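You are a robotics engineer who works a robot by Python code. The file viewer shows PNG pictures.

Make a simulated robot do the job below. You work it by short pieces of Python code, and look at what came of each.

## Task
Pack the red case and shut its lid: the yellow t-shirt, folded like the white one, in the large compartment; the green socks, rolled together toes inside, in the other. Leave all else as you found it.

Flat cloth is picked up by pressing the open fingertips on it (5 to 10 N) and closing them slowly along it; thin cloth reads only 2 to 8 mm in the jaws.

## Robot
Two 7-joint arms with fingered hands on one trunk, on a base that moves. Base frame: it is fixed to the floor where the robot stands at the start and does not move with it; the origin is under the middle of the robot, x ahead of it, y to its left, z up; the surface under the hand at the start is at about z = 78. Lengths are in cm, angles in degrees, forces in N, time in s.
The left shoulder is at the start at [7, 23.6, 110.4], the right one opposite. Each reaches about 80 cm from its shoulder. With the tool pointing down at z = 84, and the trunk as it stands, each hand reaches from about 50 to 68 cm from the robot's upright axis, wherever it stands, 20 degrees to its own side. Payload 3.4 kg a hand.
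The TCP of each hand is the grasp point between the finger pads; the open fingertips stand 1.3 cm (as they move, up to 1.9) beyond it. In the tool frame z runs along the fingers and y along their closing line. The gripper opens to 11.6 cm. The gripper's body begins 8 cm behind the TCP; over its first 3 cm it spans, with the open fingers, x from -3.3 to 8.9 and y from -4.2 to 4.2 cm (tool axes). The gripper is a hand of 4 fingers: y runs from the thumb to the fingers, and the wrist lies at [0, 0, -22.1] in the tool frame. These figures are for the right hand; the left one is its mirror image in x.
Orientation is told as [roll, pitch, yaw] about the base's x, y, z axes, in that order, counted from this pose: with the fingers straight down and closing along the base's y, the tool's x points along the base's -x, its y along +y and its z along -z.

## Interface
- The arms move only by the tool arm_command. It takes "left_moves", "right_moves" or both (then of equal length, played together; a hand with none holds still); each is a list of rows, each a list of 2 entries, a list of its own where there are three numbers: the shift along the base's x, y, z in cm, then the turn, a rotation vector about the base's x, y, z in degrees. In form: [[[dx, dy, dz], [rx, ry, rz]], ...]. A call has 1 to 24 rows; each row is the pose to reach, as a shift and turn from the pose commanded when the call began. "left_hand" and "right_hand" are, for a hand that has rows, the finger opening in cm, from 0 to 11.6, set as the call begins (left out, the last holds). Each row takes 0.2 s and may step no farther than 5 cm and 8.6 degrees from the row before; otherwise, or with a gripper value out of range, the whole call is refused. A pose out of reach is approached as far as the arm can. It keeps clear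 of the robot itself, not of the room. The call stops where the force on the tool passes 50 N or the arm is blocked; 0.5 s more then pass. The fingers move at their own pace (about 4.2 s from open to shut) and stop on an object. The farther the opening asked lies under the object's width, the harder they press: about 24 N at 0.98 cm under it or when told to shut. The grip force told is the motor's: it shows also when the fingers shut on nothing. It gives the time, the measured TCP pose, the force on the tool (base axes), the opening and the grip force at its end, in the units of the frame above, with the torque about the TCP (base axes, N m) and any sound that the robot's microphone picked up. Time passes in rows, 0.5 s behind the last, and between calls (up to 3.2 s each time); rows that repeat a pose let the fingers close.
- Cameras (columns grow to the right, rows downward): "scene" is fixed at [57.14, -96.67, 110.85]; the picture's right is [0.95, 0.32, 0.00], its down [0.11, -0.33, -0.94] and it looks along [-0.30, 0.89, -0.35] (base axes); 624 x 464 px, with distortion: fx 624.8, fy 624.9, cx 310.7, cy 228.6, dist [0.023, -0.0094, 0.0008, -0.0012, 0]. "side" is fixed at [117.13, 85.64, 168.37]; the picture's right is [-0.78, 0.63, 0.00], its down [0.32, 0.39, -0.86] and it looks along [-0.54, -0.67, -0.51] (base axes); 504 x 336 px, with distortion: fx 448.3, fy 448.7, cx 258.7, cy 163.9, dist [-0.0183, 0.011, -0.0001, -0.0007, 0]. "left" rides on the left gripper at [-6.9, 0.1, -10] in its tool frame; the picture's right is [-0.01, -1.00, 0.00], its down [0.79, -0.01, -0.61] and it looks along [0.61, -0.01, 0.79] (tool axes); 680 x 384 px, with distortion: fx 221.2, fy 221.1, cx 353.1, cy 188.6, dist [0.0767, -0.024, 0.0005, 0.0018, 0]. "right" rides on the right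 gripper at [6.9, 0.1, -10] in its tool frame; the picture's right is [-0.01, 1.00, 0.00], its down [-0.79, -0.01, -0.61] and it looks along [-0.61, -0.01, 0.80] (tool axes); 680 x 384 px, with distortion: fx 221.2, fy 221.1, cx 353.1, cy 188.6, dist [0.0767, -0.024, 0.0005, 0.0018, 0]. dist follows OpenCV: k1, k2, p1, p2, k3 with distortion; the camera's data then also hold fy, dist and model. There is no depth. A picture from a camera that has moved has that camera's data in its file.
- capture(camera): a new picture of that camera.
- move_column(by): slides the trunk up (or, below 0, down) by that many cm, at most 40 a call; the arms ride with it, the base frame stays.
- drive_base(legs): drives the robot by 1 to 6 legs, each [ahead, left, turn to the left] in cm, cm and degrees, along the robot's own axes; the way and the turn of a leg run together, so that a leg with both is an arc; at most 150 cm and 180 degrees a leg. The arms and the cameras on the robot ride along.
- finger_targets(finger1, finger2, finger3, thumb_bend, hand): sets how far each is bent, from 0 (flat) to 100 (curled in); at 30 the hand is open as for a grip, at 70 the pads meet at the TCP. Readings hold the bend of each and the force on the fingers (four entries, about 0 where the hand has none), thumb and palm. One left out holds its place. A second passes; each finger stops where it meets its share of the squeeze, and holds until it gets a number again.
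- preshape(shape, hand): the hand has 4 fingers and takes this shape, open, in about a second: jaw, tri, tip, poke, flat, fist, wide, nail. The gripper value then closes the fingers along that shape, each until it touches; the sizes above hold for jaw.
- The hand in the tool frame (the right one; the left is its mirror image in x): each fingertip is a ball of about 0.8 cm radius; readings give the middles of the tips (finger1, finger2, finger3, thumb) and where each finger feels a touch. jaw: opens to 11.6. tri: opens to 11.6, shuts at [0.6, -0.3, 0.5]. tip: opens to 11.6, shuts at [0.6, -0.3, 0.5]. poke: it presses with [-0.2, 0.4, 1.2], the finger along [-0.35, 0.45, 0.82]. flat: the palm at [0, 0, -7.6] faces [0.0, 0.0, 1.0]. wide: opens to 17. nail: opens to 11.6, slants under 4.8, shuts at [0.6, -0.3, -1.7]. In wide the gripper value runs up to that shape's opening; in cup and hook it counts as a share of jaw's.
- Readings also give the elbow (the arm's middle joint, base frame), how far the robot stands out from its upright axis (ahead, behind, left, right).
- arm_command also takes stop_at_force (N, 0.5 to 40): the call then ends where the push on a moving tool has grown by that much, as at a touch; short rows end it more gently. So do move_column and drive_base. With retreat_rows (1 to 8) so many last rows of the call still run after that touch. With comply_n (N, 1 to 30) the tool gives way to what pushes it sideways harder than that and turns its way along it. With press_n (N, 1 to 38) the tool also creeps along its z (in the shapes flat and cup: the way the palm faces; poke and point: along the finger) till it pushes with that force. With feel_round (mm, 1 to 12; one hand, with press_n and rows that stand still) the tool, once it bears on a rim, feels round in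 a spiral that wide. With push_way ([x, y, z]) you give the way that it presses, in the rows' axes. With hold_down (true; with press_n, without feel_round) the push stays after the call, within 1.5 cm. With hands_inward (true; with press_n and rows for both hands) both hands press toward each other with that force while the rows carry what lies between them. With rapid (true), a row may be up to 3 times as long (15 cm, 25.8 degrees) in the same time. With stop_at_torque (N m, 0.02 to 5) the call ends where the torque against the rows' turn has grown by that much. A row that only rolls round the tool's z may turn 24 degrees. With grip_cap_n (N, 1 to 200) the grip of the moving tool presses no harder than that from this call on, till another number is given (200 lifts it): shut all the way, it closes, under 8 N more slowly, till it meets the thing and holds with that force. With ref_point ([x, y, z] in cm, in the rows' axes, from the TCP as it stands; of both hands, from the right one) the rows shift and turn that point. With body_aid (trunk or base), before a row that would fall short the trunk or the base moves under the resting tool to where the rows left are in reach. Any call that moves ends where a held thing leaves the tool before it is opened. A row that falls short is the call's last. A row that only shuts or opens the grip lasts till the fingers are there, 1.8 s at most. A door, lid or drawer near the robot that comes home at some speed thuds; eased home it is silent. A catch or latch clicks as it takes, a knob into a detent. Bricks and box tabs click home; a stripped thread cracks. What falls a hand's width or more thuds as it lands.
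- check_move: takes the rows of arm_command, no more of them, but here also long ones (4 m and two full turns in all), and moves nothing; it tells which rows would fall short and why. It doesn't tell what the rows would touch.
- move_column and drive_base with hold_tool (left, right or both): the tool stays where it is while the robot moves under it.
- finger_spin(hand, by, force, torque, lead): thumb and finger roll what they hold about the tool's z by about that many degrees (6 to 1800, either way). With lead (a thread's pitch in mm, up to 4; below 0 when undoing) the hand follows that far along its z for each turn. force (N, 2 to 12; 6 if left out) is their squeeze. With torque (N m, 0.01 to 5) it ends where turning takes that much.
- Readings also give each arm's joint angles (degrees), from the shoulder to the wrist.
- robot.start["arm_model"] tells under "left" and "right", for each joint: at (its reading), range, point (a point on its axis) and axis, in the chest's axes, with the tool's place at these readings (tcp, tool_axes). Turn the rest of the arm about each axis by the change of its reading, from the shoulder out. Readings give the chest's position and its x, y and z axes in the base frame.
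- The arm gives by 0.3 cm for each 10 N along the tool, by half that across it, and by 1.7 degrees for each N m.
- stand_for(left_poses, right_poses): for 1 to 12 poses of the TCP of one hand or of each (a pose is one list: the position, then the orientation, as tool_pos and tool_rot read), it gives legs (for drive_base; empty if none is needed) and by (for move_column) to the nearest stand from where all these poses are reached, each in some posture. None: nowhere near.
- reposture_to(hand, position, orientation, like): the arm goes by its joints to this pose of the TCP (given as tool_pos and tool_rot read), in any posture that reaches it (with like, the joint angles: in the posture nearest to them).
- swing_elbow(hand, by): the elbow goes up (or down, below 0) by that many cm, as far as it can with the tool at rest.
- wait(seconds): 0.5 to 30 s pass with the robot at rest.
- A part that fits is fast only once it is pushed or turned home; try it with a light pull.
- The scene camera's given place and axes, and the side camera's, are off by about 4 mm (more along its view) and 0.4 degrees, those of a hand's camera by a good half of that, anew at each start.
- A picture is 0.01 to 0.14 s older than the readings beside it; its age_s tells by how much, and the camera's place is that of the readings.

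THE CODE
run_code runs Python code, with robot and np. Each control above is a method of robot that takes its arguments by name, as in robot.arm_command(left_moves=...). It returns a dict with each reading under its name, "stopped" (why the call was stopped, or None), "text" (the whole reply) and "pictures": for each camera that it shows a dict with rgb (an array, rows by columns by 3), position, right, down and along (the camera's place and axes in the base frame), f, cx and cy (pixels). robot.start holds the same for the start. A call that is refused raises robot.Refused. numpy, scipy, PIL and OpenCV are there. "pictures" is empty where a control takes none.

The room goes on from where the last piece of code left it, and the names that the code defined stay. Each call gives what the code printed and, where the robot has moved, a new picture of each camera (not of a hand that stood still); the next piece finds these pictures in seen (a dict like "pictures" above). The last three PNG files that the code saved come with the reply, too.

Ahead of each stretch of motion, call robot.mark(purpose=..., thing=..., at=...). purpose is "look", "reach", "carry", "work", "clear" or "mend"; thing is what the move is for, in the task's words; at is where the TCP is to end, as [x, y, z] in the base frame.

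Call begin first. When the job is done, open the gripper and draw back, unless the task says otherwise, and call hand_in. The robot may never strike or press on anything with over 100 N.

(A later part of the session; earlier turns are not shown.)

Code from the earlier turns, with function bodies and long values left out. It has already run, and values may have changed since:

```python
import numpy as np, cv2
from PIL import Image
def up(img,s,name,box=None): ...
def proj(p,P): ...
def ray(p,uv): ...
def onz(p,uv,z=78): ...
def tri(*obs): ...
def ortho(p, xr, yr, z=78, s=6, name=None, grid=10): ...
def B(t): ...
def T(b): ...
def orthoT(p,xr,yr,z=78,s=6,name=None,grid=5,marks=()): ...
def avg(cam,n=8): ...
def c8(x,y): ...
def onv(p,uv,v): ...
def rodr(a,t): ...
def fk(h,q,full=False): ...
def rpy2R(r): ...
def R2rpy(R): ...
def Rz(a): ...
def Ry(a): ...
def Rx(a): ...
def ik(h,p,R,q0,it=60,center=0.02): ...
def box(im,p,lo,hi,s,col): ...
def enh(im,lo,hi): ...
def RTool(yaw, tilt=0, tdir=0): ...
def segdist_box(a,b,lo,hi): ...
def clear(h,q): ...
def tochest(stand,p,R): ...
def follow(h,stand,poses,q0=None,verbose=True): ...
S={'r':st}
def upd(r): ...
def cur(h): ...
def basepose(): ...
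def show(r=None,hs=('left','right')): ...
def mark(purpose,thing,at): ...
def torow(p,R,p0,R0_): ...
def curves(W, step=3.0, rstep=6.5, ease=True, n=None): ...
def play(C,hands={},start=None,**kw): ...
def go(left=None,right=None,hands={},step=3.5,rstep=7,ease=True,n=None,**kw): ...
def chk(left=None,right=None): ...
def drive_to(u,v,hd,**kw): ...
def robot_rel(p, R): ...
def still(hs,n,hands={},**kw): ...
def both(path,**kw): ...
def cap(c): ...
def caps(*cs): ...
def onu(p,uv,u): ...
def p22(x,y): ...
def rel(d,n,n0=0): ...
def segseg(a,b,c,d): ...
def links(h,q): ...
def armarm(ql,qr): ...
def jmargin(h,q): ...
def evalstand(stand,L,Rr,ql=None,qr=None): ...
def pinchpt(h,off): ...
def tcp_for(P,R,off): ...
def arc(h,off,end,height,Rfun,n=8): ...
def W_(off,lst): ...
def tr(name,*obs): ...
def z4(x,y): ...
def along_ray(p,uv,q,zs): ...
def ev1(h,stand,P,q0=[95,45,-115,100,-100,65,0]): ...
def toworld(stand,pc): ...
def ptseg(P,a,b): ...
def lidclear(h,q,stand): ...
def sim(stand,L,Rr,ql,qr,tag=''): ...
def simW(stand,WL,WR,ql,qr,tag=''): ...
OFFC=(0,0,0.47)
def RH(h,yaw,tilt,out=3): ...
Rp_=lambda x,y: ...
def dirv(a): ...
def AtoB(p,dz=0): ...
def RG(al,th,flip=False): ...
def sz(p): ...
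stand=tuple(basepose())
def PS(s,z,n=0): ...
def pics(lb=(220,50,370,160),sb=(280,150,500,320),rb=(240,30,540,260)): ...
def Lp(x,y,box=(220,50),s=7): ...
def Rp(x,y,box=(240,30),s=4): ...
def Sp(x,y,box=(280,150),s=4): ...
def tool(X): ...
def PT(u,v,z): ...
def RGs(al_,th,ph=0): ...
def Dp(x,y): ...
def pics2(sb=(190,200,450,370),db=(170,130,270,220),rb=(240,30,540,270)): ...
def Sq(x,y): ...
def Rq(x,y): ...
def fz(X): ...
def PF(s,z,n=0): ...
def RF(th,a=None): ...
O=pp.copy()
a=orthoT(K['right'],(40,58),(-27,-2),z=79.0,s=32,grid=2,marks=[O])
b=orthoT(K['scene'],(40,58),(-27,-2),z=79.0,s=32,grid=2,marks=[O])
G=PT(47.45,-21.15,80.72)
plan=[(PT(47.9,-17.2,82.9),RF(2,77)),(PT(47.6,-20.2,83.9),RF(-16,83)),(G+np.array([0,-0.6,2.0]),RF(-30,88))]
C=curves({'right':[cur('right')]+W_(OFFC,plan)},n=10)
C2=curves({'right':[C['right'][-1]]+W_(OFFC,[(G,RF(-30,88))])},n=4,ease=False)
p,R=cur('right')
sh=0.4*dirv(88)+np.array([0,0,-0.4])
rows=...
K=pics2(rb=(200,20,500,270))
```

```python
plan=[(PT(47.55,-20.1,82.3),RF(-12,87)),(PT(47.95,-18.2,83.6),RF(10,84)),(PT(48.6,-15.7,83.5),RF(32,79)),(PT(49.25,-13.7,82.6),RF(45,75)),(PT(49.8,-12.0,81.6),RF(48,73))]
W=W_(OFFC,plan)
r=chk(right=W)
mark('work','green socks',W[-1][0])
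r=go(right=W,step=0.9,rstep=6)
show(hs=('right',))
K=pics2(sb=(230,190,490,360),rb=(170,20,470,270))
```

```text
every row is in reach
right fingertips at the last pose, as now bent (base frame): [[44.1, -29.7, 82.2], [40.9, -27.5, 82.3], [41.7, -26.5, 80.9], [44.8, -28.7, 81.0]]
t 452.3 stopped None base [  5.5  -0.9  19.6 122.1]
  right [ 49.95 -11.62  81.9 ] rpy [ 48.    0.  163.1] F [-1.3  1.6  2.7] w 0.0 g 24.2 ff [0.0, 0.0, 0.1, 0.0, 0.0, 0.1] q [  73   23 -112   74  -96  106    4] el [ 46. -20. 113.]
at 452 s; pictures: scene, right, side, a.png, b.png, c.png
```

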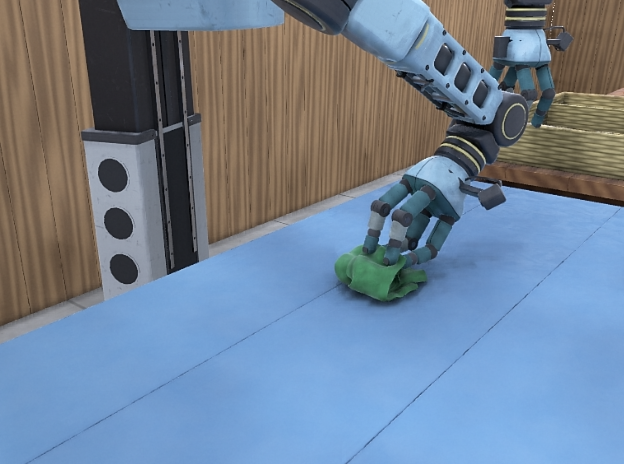

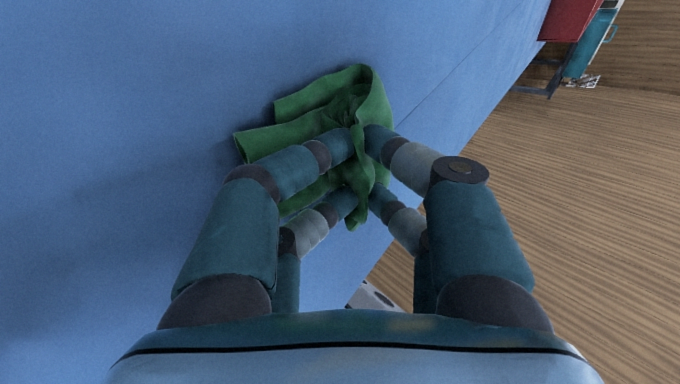

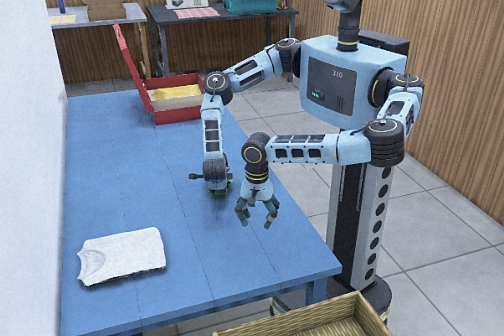

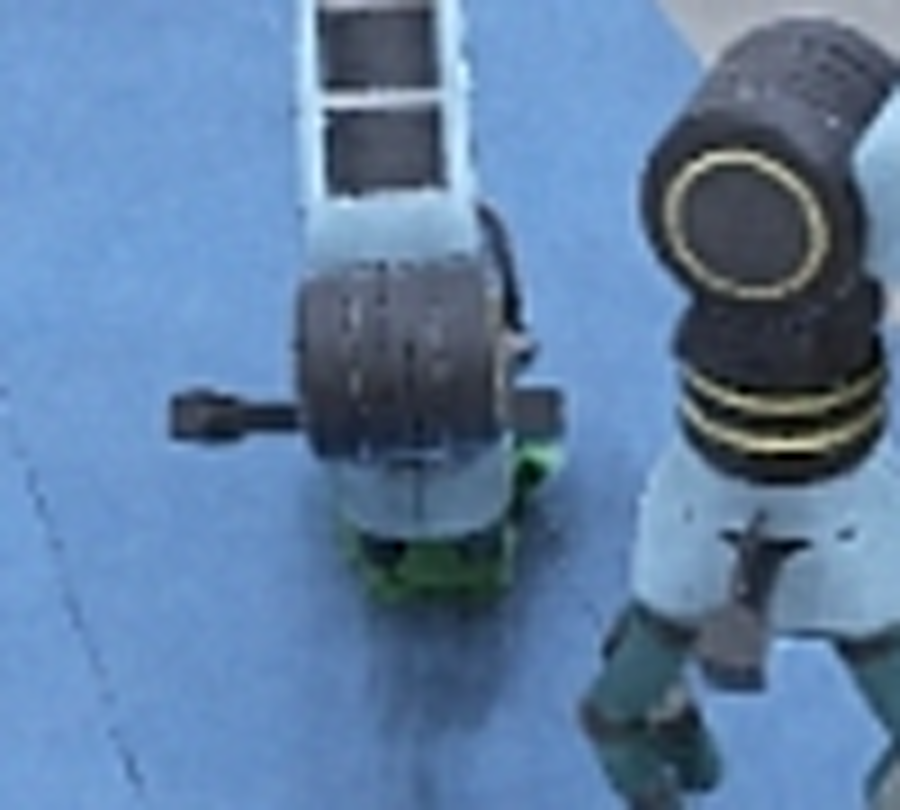

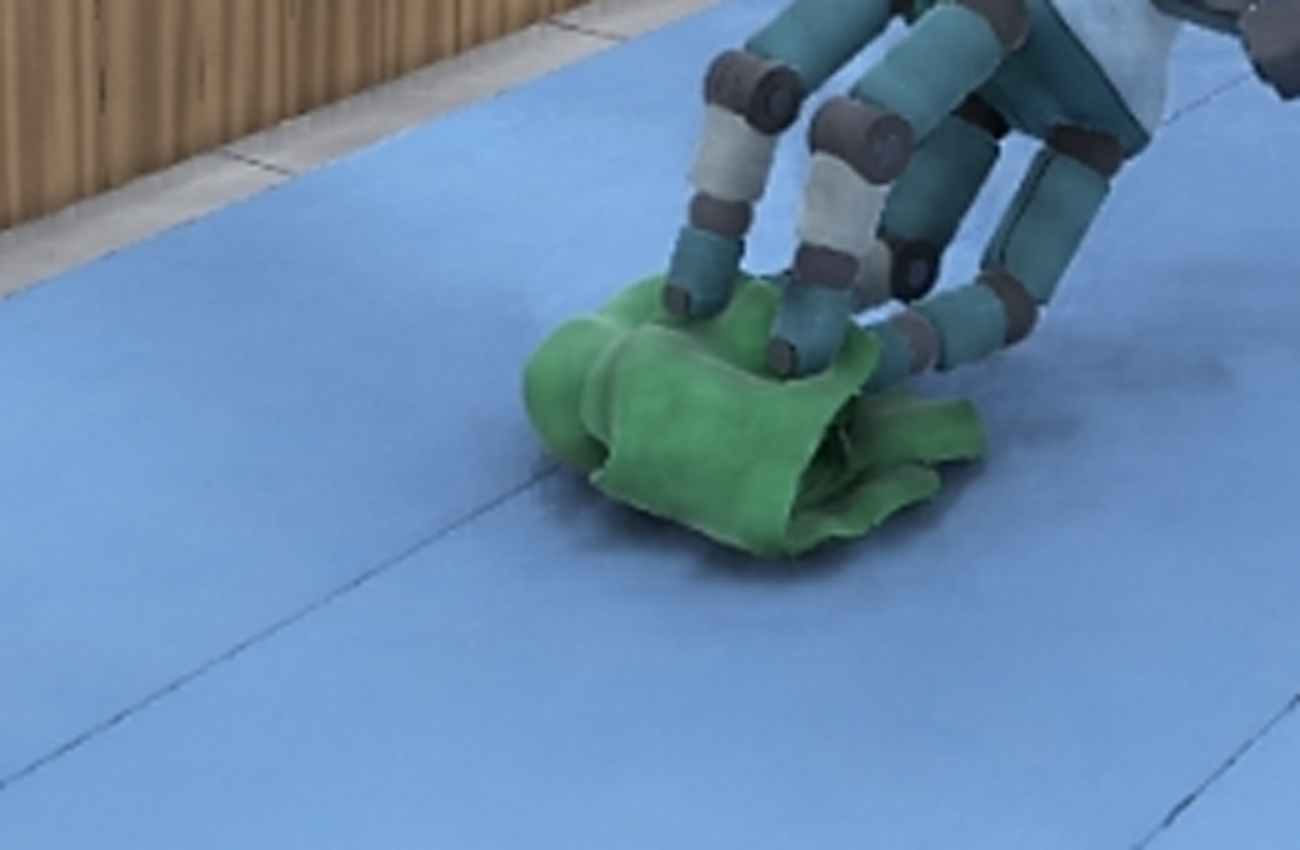

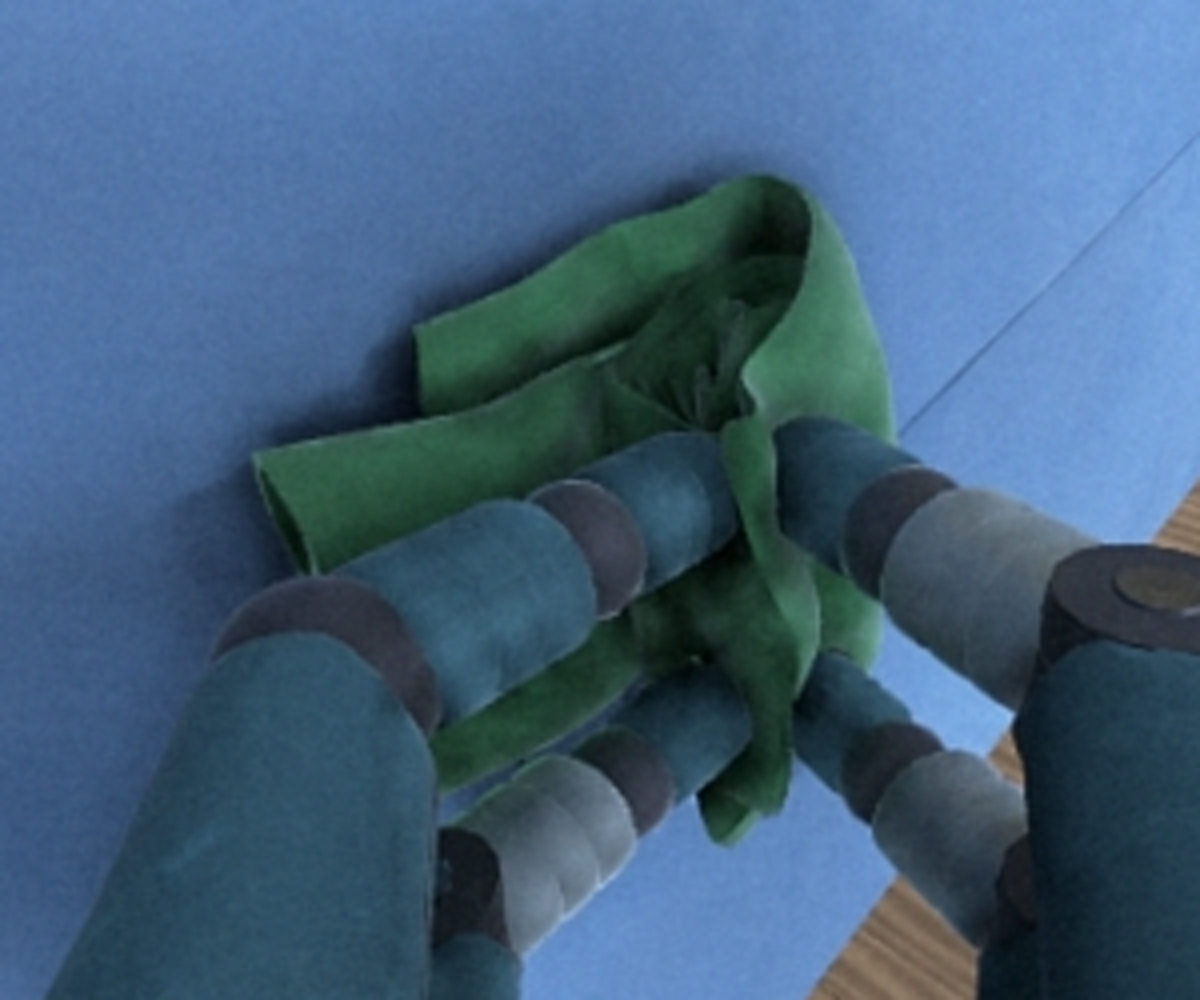

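```python
pp=pinchpt('right',OFFC);O=pp.copy();af=73;f=dirv(af);g_=dirv(af-90);print(O)
mark('clear','green socks',tcp_for(PF(1.9,81.1),RF(16),OFFC))
C=curves({'right':[cur('right')]+W_(OFFC,[(PF(0.7,81.3),RF(30))])},n=5)
C['right']=[cur('right')]+C['right']+[C['right'][-1]]
r=play(C,{'right':1.7});show(hs=('right',))
C=curves({'right':[cur('right')]+W_(OFFC,[(PF(2.0,81.15),RF(16))])},n=5)
C['right']=[cur('right')]+C['right']+[C['right'][-1]]
r=play(C,{'right':4.4});show(hs=('right',))
K=pics2(sb=(270,190,490,330),rb=(230,20,500,260))
```

```text
[ 49.84967224 -11.95109569  81.58550862]
t 454.7 stopped None base [  5.5  -0.9  19.6 122.1]
  right [ 50.12 -11.09  81.75] rpy [ 29.7   0.2 163.1] F [-1.   1.6  2. ] w 1.17 g 0.6 ff [0.0, 0.1, 0.1, 0.0, 0.0, 0.0] q [  76   37 -109   93 -101   93    7] el [ 46. -27. 115.]
t 456.9 stopped None base [  5.5  -0.9  19.6 122.1]
  right [50.42 -9.9  81.61] rpy [ 1.64e+01 -1.00e-01  1.63e+02] F [-0.6  1.7  2. ] w 4.34 g 0.1 ff [0.1, 0.0, 0.2, 0.0, 0.0, 0.0] q [  75   46 -106  102 -104   82    7] el [ 45. -31. 116.]
at 457 s; pictures: scene, right, side, a.png, b.png, c.png
```

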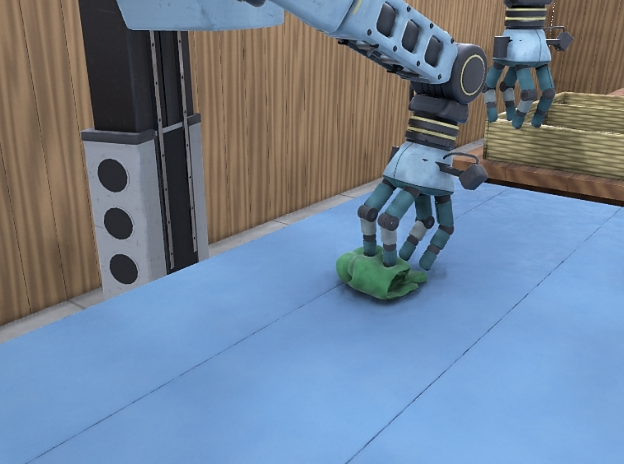

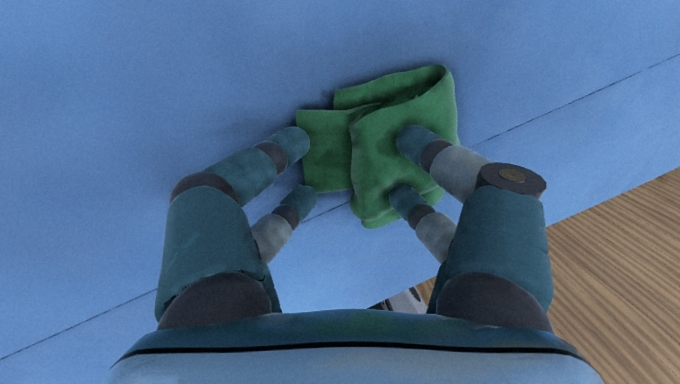

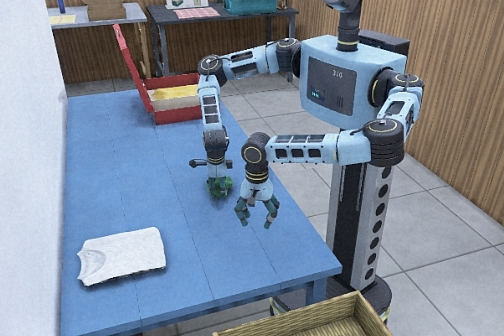

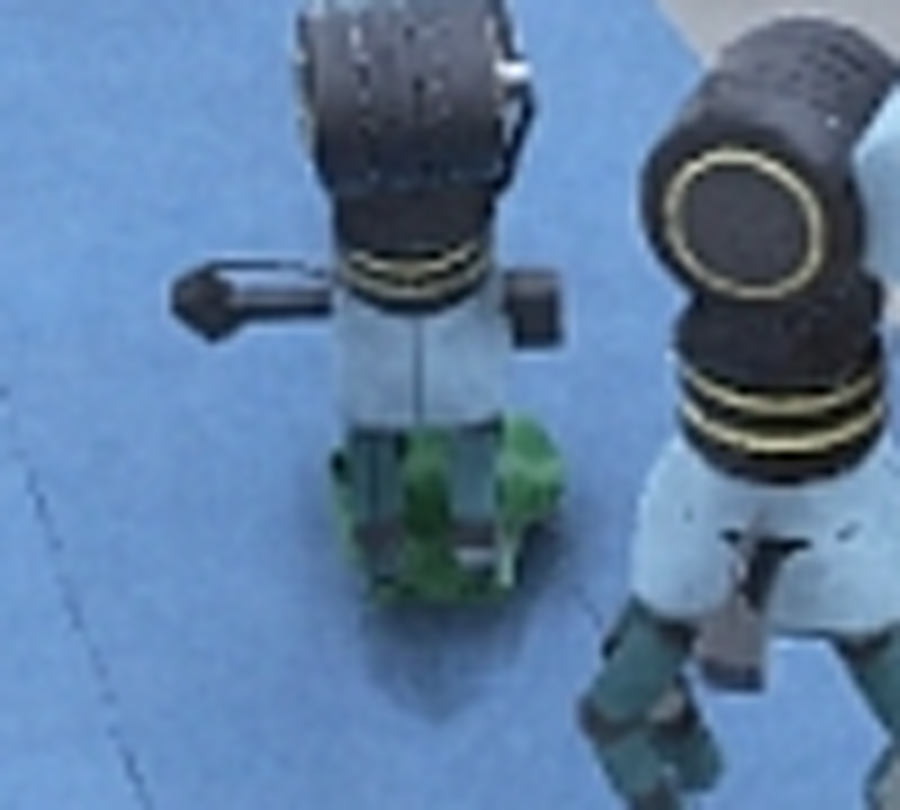

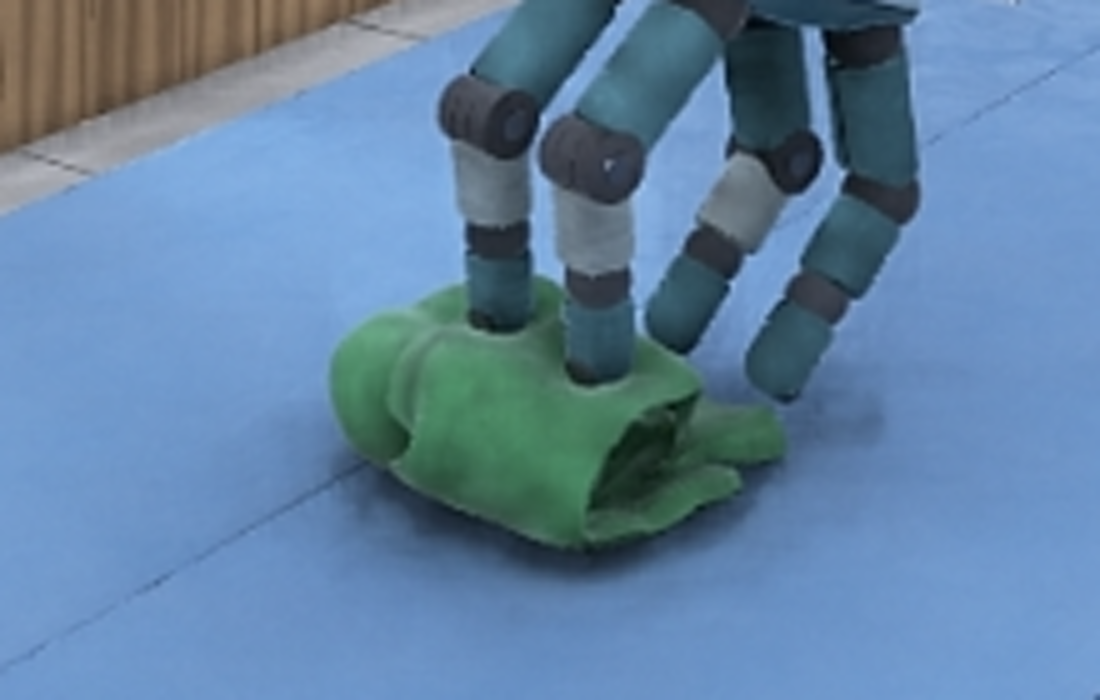

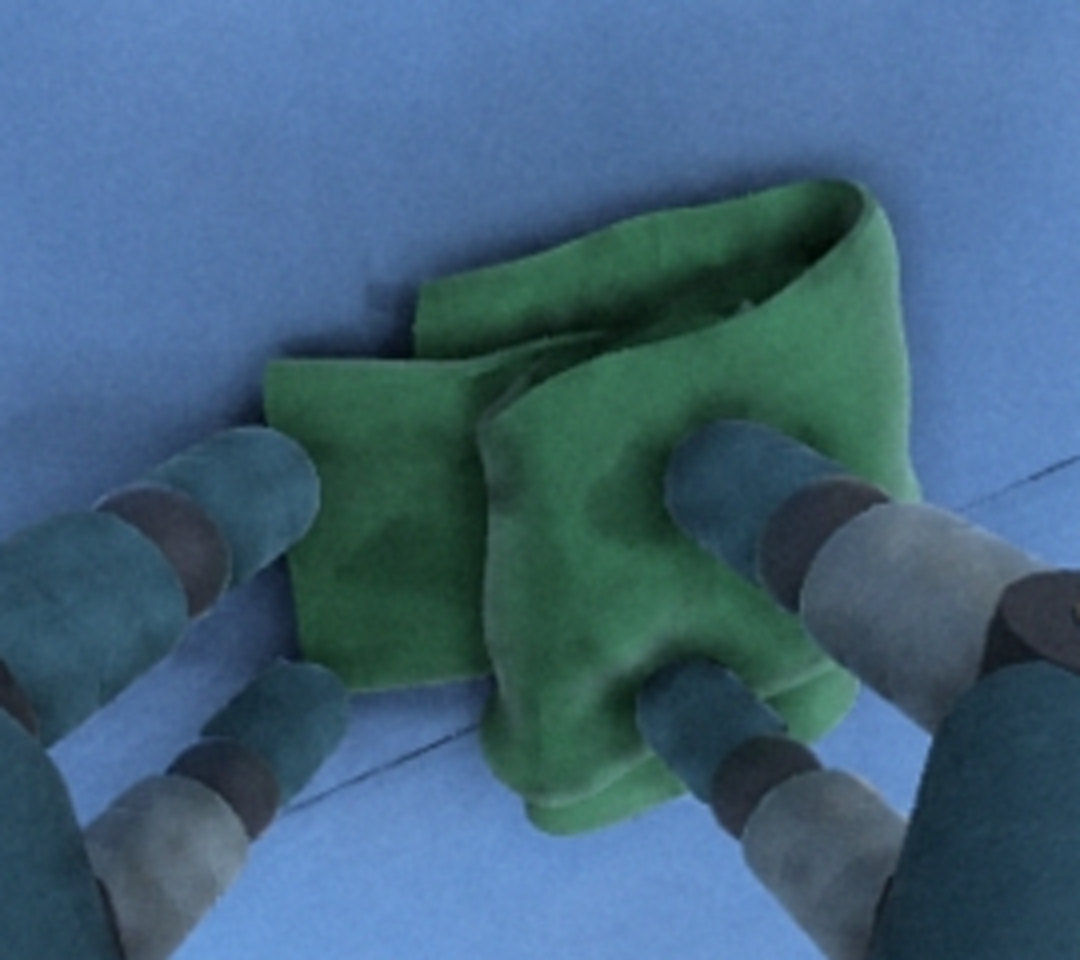

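```python
sb=(270,190);rb=(230,20);pp=O
for nm,obs in (('nose near',((K['scene'],Sq(702,388)),(K['right'],Rq(482,425)))),
               ('bottom back near',((K['scene'],Sq(585,535)),(K['right'],Rq(858,188)))),
               ('A cuff near',((K['scene'],Sq(742,480)),(K['right'],Rq(420,288)))),
               ('B cuff near',((K['scene'],Sq(788,440)),(K['right'],Rq(268,363)))),
               ('heel B',((K['scene'],Sq(332,365)),(K['right'],Rq(850,700)))),
               ('far front',((K['scene'],Sq(470,285)),(K['right'],Rq(555,830)))),
               ):
    X=tr(nm,*obs);print(fz(X))
for nm,uv,z in (('back mid',(918,490),80),('back near',(905,350),80),('front near',(487,480),80.6),('front mid',(485,600),80.6),('front far',(482,735),80.6),('B cuff far',(303,665),78.7)):
    print(nm,fz(T(onz(K['right'],np.array([Rq(*uv)]),z)[0])))
for nm,uv,z in (('back bottom near',(520,538),78.6),('back bottom mid',(450,510),78.6),('back bottom far',(395,470),78.8)):
    print(nm,fz(T(onz(K['scene'],np.array([Sq(*uv)]),z)[0])))
a=orthoT(K['right'],(42,58),(-22,-2),z=80.0,s=36,grid=2,marks=[O]);b=orthoT(K['scene'],(42,58),(-22,-2),z=80.0,s=36,grid=2,marks=[O])
Image.fromarray(np.hstack([a,b])).save('c.png')
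```

```text
nose near [ 52.9 -10.9  80.5] [0.16, 0.16]
[ 1.9  2.6 80.5]
bottom back near [ 53.3 -16.9  79.2] [0.28, 0.28]
[-3.7  4.8 79.2]
A cuff near [ 54.1 -10.9  78.5] [0.19, 0.19]
[ 2.2  3.8 78.5]
B cuff near [54.1 -8.6 78.7] [0.2, 0.2]
[ 4.4  3.1 78.7]
heel B [ 45.4 -15.6  80.8] [0.24, 0.24]
[-4.8 -3.2 80.8]
far front [45.6 -9.8 81.1] [0.17, 0.17]
[ 0.8 -4.7 81.1]
back mid [-5.8  0.1 80. ]
back near [-4.8  2.5 80. ]
front near [ 1.8  1.7 80.6]
front mid [ 1.9 -0.2 80.6]
front far [ 1.9 -2.8 80.6]
B cuff far [ 4.6 -2.1 78.7]
back bottom near [-4.3  3.6 78.6]
back bottom mid [-4.7  1.5 78.6]
back bottom far [-4.6 -0.6 78.8]
at 457 s; pictures: c.png
```

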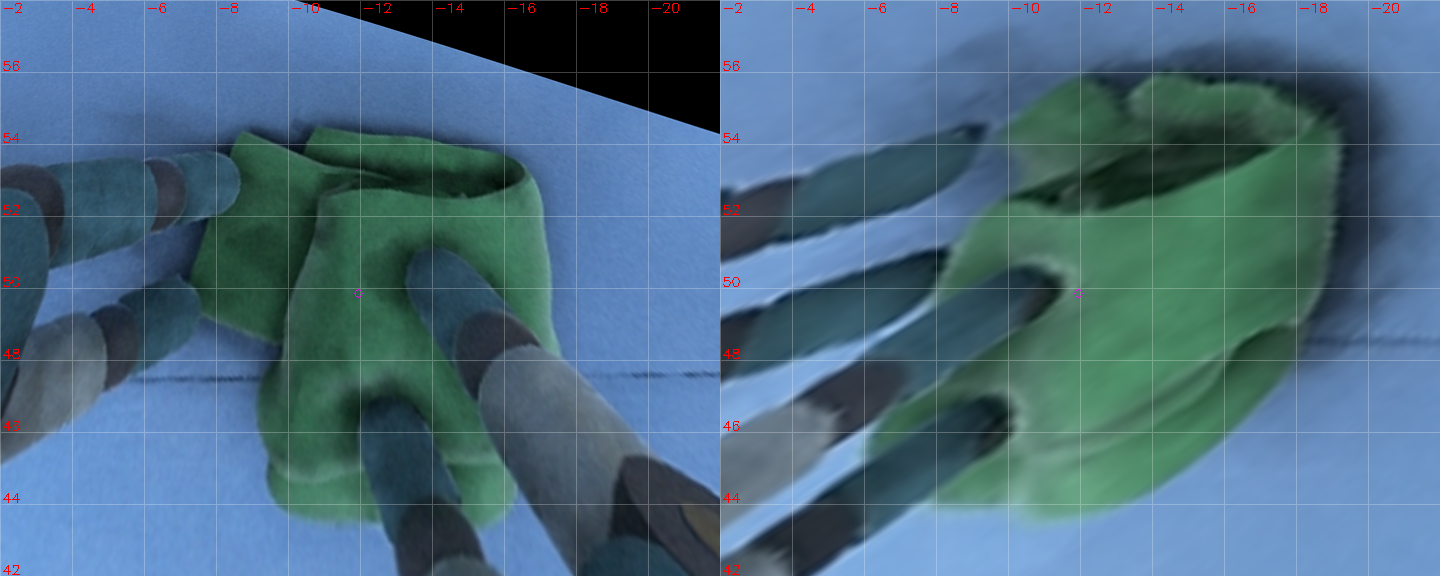

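```python
G=PF(-1.7,80.15,0.0)
plan=[(PF(1.2,83.3),RF(9,75)),(PF(-0.8,84.2),RF(-2,78)),(PF(-1.7,82.8),RF(-9,80))]
mark('reach','green socks',tcp_for(G,RF(-9,80),OFFC))
C=curves({'right':[cur('right')]+W_(OFFC,plan)},n=10)
C2=curves({'right':[C['right'][-1]]+W_(OFFC,[(G,RF(-9,80))])},n=4,ease=False)
C['right']+=C2['right']
r=play(C,{'right':8.9});show(hs=('right',))
p,R=cur('right')
for t in S['r']['right_fingertips']: print(fz(p+R@np.array(t)))
K=pics2(sb=(270,190,490,330),rb=(210,20,510,260))
```

```text
t 460.6 stopped None base [  5.5  -0.9  19.6 122.1]
  right [ 49.35 -13.7   80.51] rpy [ -9.1  -0.2 169.9] F [-0.6  2.3  1.7] w 8.98 g 0.1 ff [0.1, 0.0, 0.0, 0.0, 0.0, 0.0] q [  70   73 -106  118 -112   53   -9] el [ 38. -41. 118.]
[-6.6  2.5 79.1]
[-7.  -1.2 79.2]
[ 3.2 -2.5 80.8]
[ 3.6  1.2 80.8]
at 461 s; pictures: scene, right, side, a.png, b.png, c.png
```

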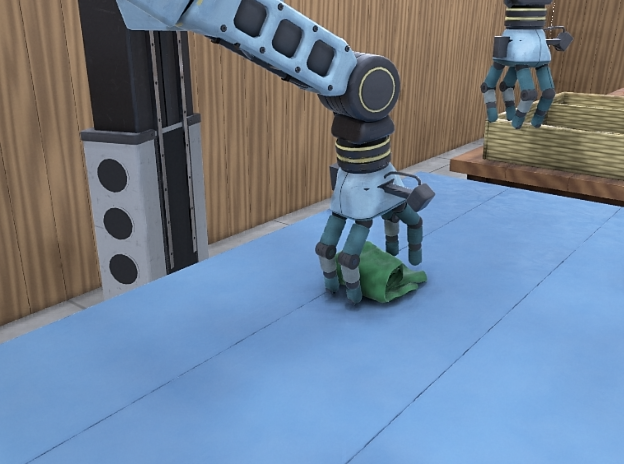

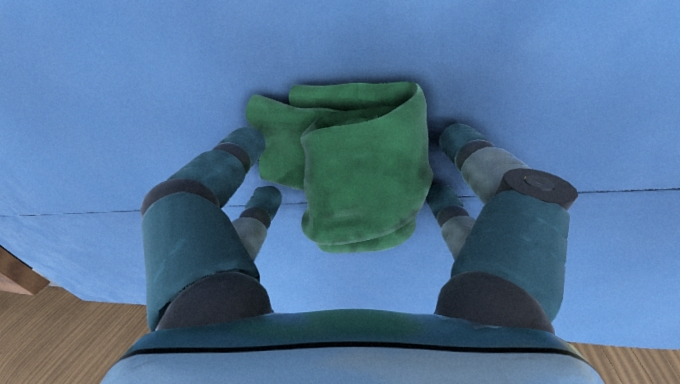

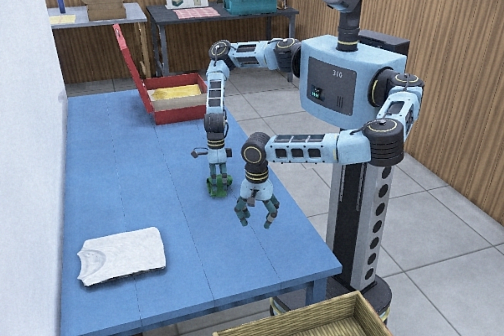

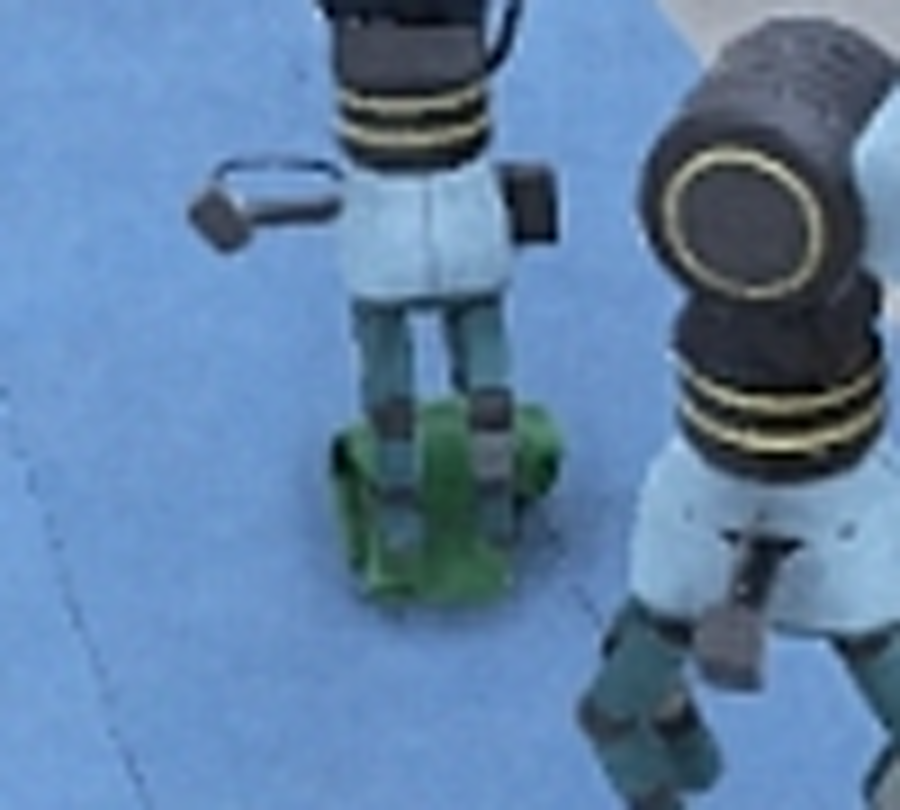

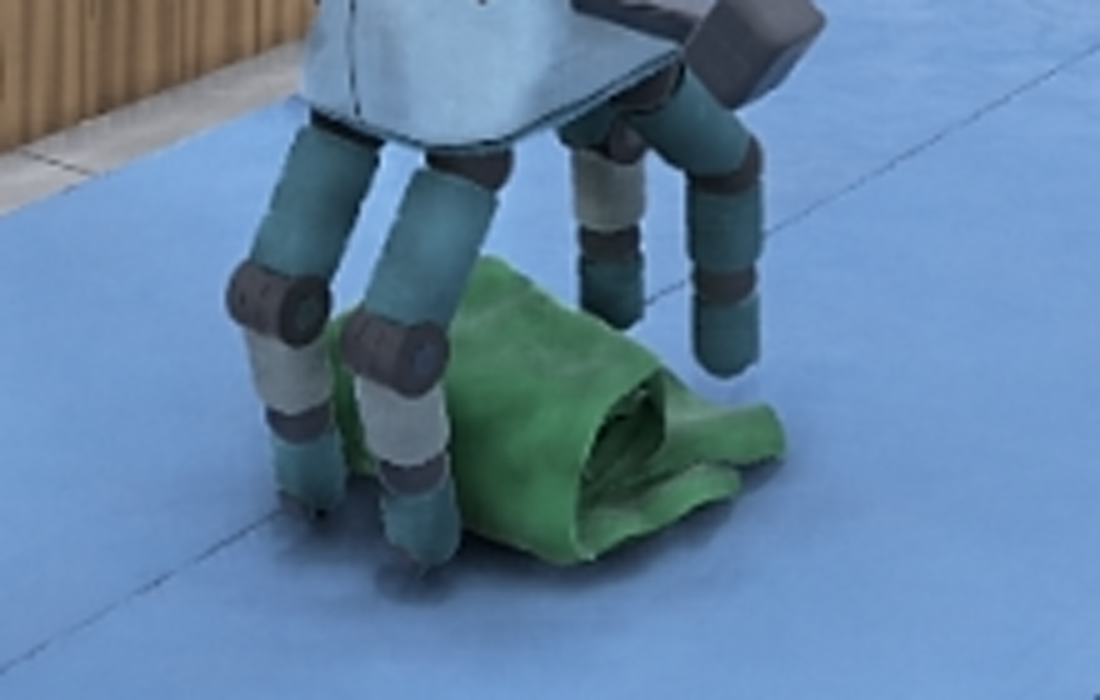

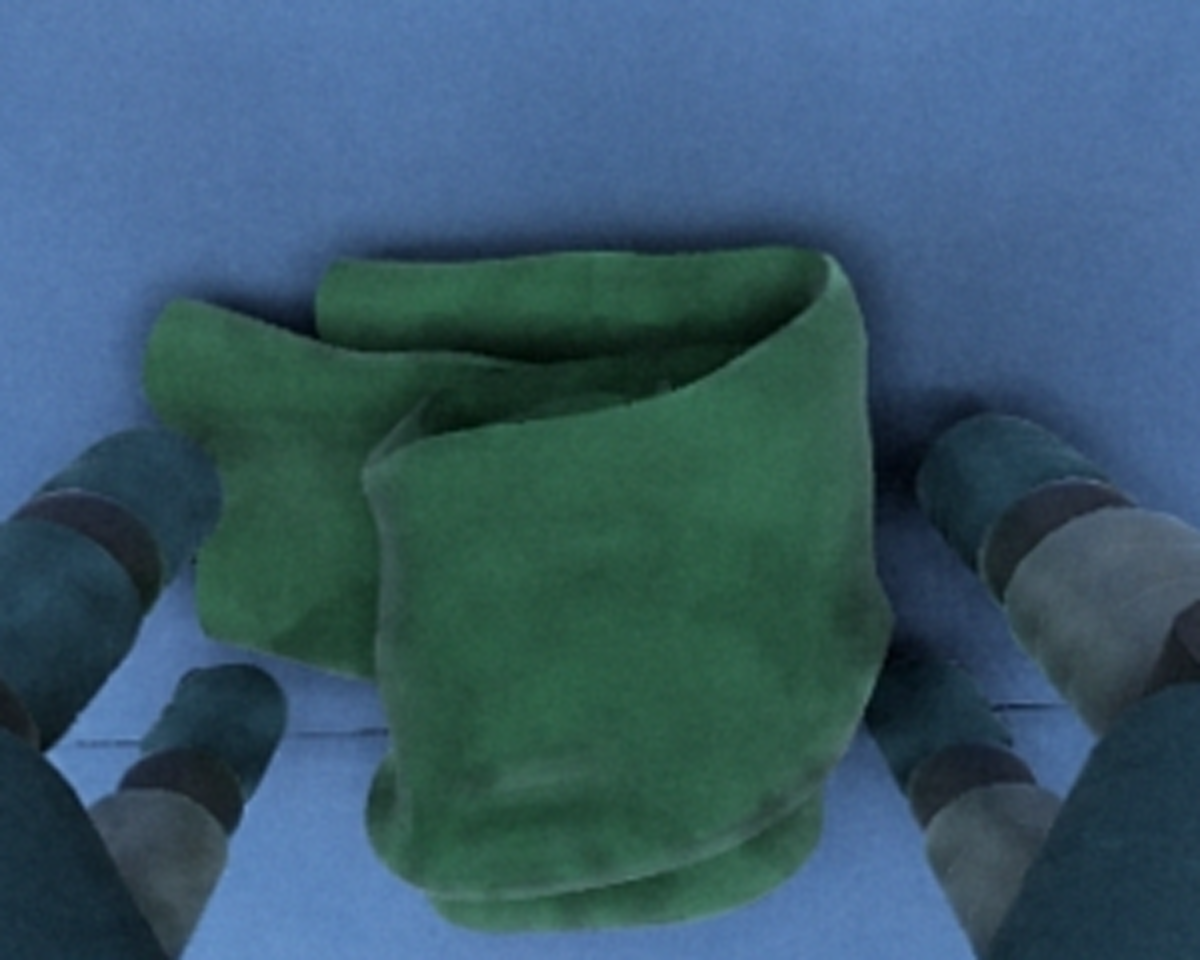

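```python
mark('reach','green socks',cur('right')[0]+np.array([0,0,2.5]))
rows=rel(-0.25*dirv(80)+np.array([0,0,0.15]),3);rows+=[rows[-1]]*6
r=upd(robot.arm_command(right_moves=rows,right_hand=3.8))
show(hs=('right',));print(S['r']['right_fingertips'])
K=pics2(sb=(270,190,490,330),rb=(210,20,510,260))
```

```text
t 463.4 stopped None base [  5.5  -0.9  19.6 122.1]
  right [ 49.31 -13.81  80.73] rpy [ -9.1  -0.2 169.9] F [-1.   2.   1.4] w 1.72 g 0.7 ff [0.0, 0.0, 0.1, 0.0, 0.1, 0.0] q [  70   73 -106  118 -112   54  -10] el [ 37. -42. 118.]
[[1.9, 1.76, 0.56], [-1.98, 1.63, 0.4], [-1.93, -1.7, 0.29], [1.73, -1.61, 0.48]]
at 463 s; pictures: scene, right, side, a.png, b.png, c.png
```

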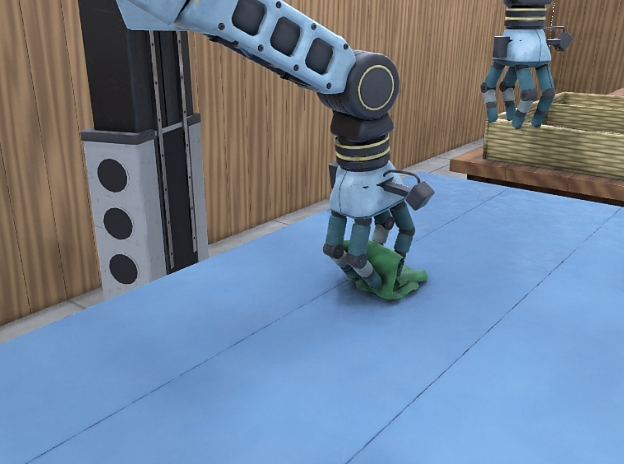

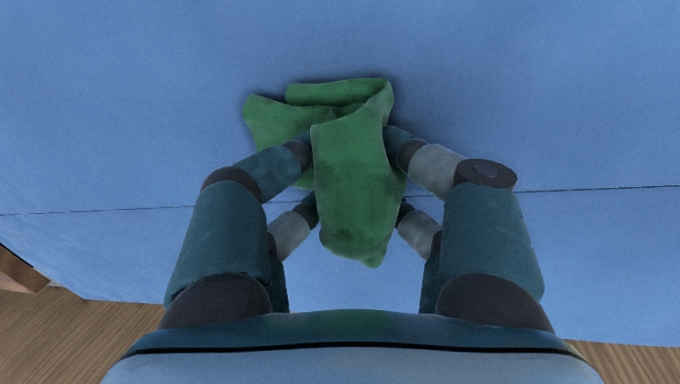

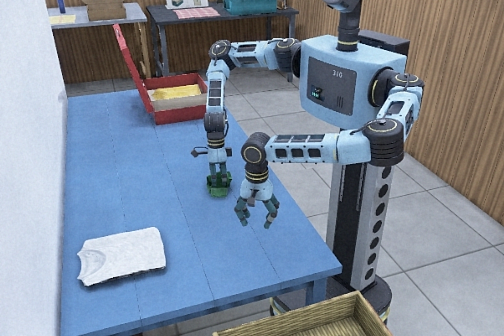

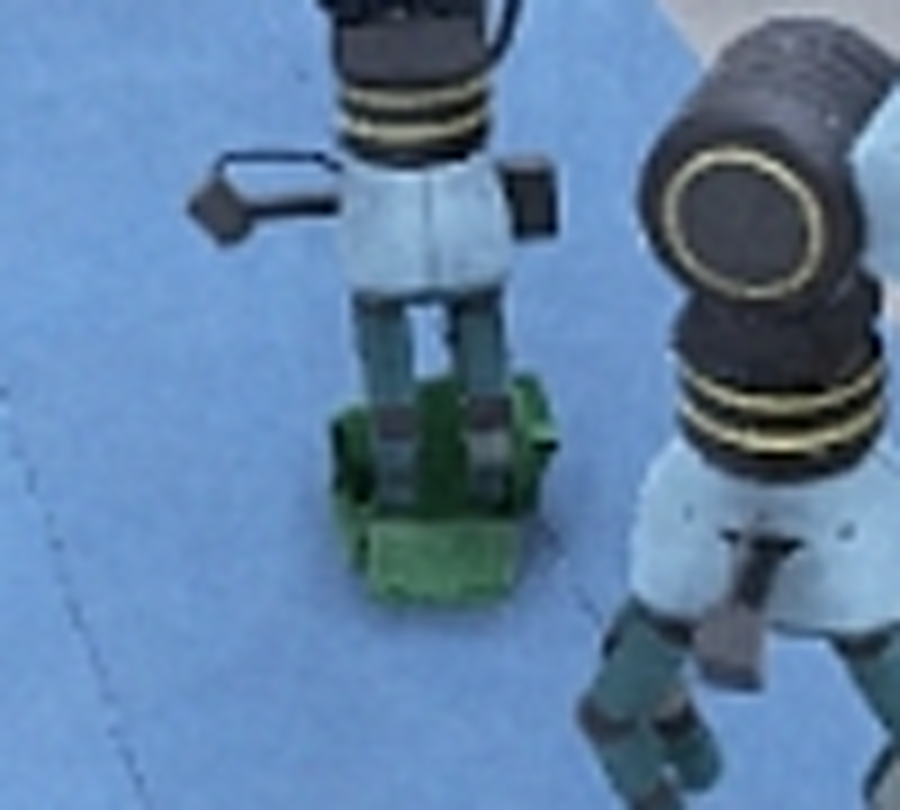

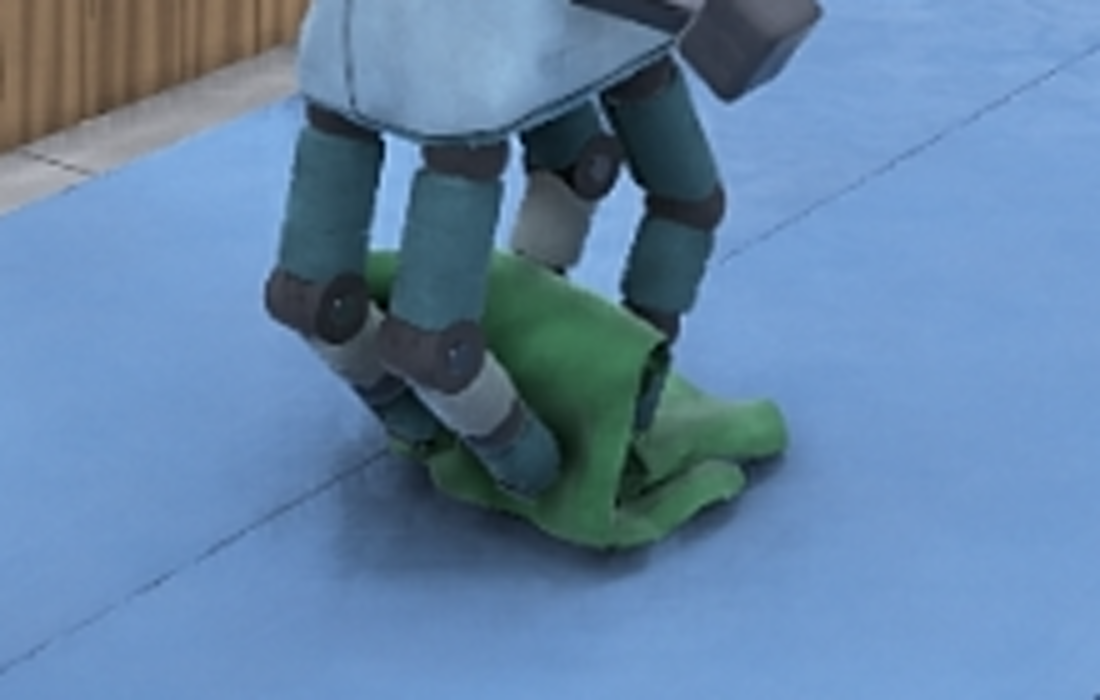

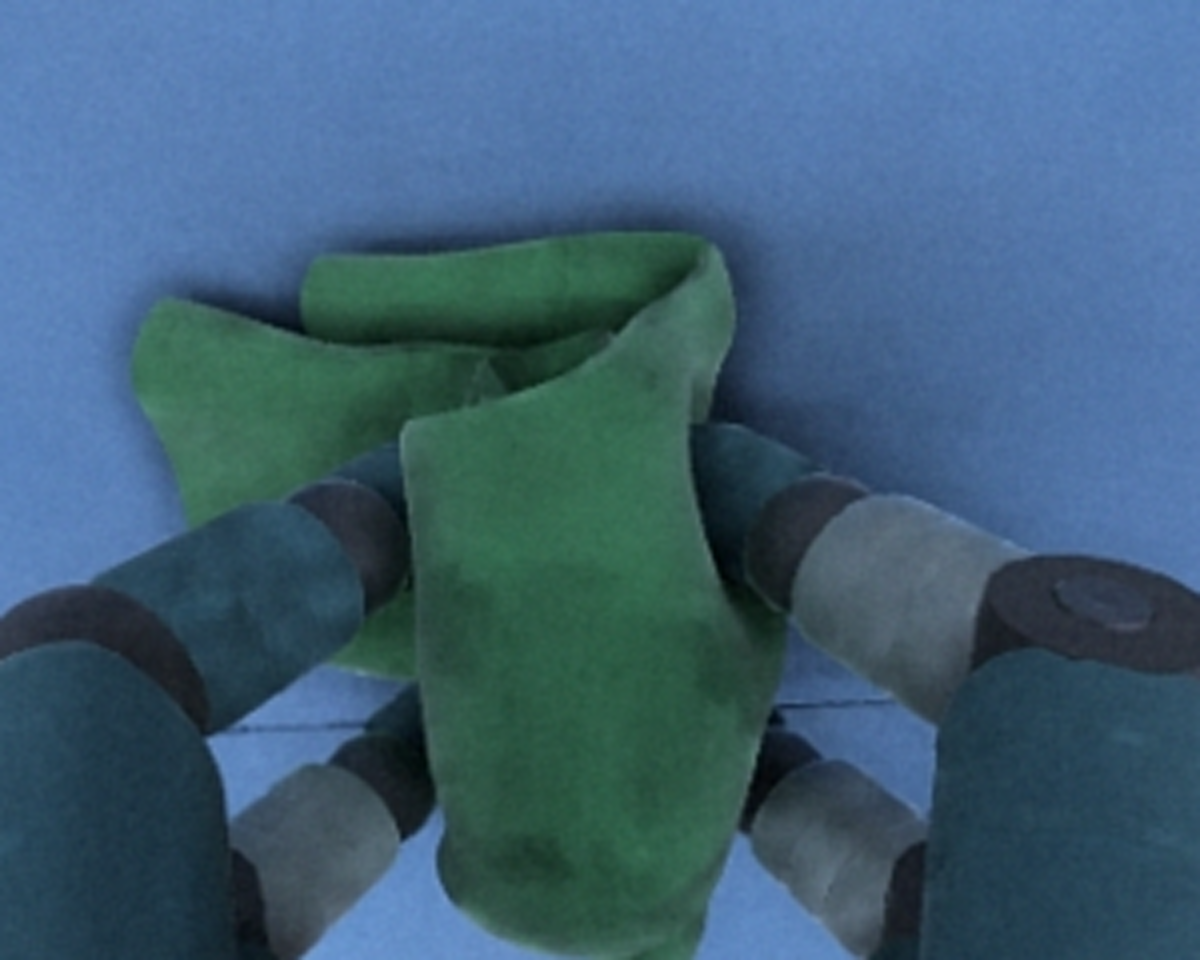

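```python
qr=np.array(S['r']['right_joint angles'],float);ql=np.array(S['r']['left_joint angles'],float)
pp=pinchpt('right',OFFC)
# carry pose, chosen so that after the drive to (8,-80,0) the roll hangs over the small compartment
ST=(8.0,-80.0,0.0,122.0)
def here(X,R):   # pose at the new stand -> same pose relative to the robot at the present stand
    b=basepose();M=Rz(b[2]-ST[2]);Y=M@(np.array(X,float)-np.array([ST[0],ST[1],0]))+np.array([b[0],b[1],0]);return Y,M@R
Pc,Rc=here(PT(41,-82,99),RF(0,180));print(Pc)
Lc,RLc=here(PT(44,-52,100),RTool(40));print(Lc)
WR=W_(OFFC,[(pp+np.array([0,0,4.0]),RF(-6,82)),(pp+np.array([-1,2.5,10.5]),RF(-2,100)),((pp+Pc)/2+np.array([0,0,6.5]),RF(0,150)),(Pc,Rc)])
pl,Rl=cur('left');WL=[(pl+(Lc-pl)*s,Rl) for s in (0.1,0.35,0.7)]+[(Lc,RLc)]
q1=simW(stand,[cur('left')]+WL,[cur('right')]+WR,ql,qr,'lift')
inc=[(PT(41,-82,99),RF(0,180)),(PT(42,-82,89),RF(-5,180)),(PT(47,-82,85),RF(-8,180)),(PT(51,-82,81.5),RF(-8,180)),(PT(48,-82,82.5),RF(20,180)),(PT(45,-82,81.8),RF(46,180))]
_=simW(ST,[(PT(44,-52,100),RTool(40))]*6,W_(OFFC,inc),q1[0],q1[1],'case')
_=follow('right',ST,W_(OFFC,inc),q1[1])
r=chk(left=WL,right=WR)
```

```text
[37.23014245  8.27859246 99.        ]
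[ 29.99276772  37.54667075 100.        ]
lift err 0.0 0.0 chest 19.2 13.6 armarm 15.2 lid 42.4 99.2 q [ 94  79 -94 131 -89  90   2] [ 101   24 -100  120  -84   80  -85]
case err 0.0 0.3 chest 19.2 6.7 armarm 15.1 lid 7.8 28.4 q [ 94  79 -94 131 -89  90   2] [  87   -3 -139  116 -151   85  -35]
right [ 41. -82.  99.] q [ 101   24 -100  120  -84   80  -85] err 0.0 clear 13.7 elbowz 127
right [ 42. -82.  89.] q [  82   23 -101  111  -97   79  -92] err 0.0 clear 15.2 elbowz 118
right [ 47. -82.  85.] q [  76   20 -100   94  -97   79 -105] err 0.0 clear 17.1 elbowz 115
right [ 51. -82.  82.] q [  71   15  -99   79  -98   77 -114] err 0.0 clear 16.8 elbowz 113
right [ 48. -82.  83.] q [  79   19 -114  110 -131   72  -76] err 0.0 clear 13.4 elbowz 116
right [ 45. -82.  82.] q [  87   -3 -139  116 -151   85  -35] err 0.3 clear 6.7 elbowz 118
every row is in reach
left fingertips at the last pose, as now bent (base frame): [[40.3, 28.9, 99.5], [37.4, 26.4, 99.5], [41.3, 21.8, 99.6], [44.2, 24.3, 99.5]]
right fingertips at the last pose, as now bent (base frame): [[39.6, -2.8, 98.9], [39.6, -6.6, 99.0], [36.2, -6.6, 99.0], [36.3, -2.9, 99.0]]
at 463 s; pictures: scene, side
```

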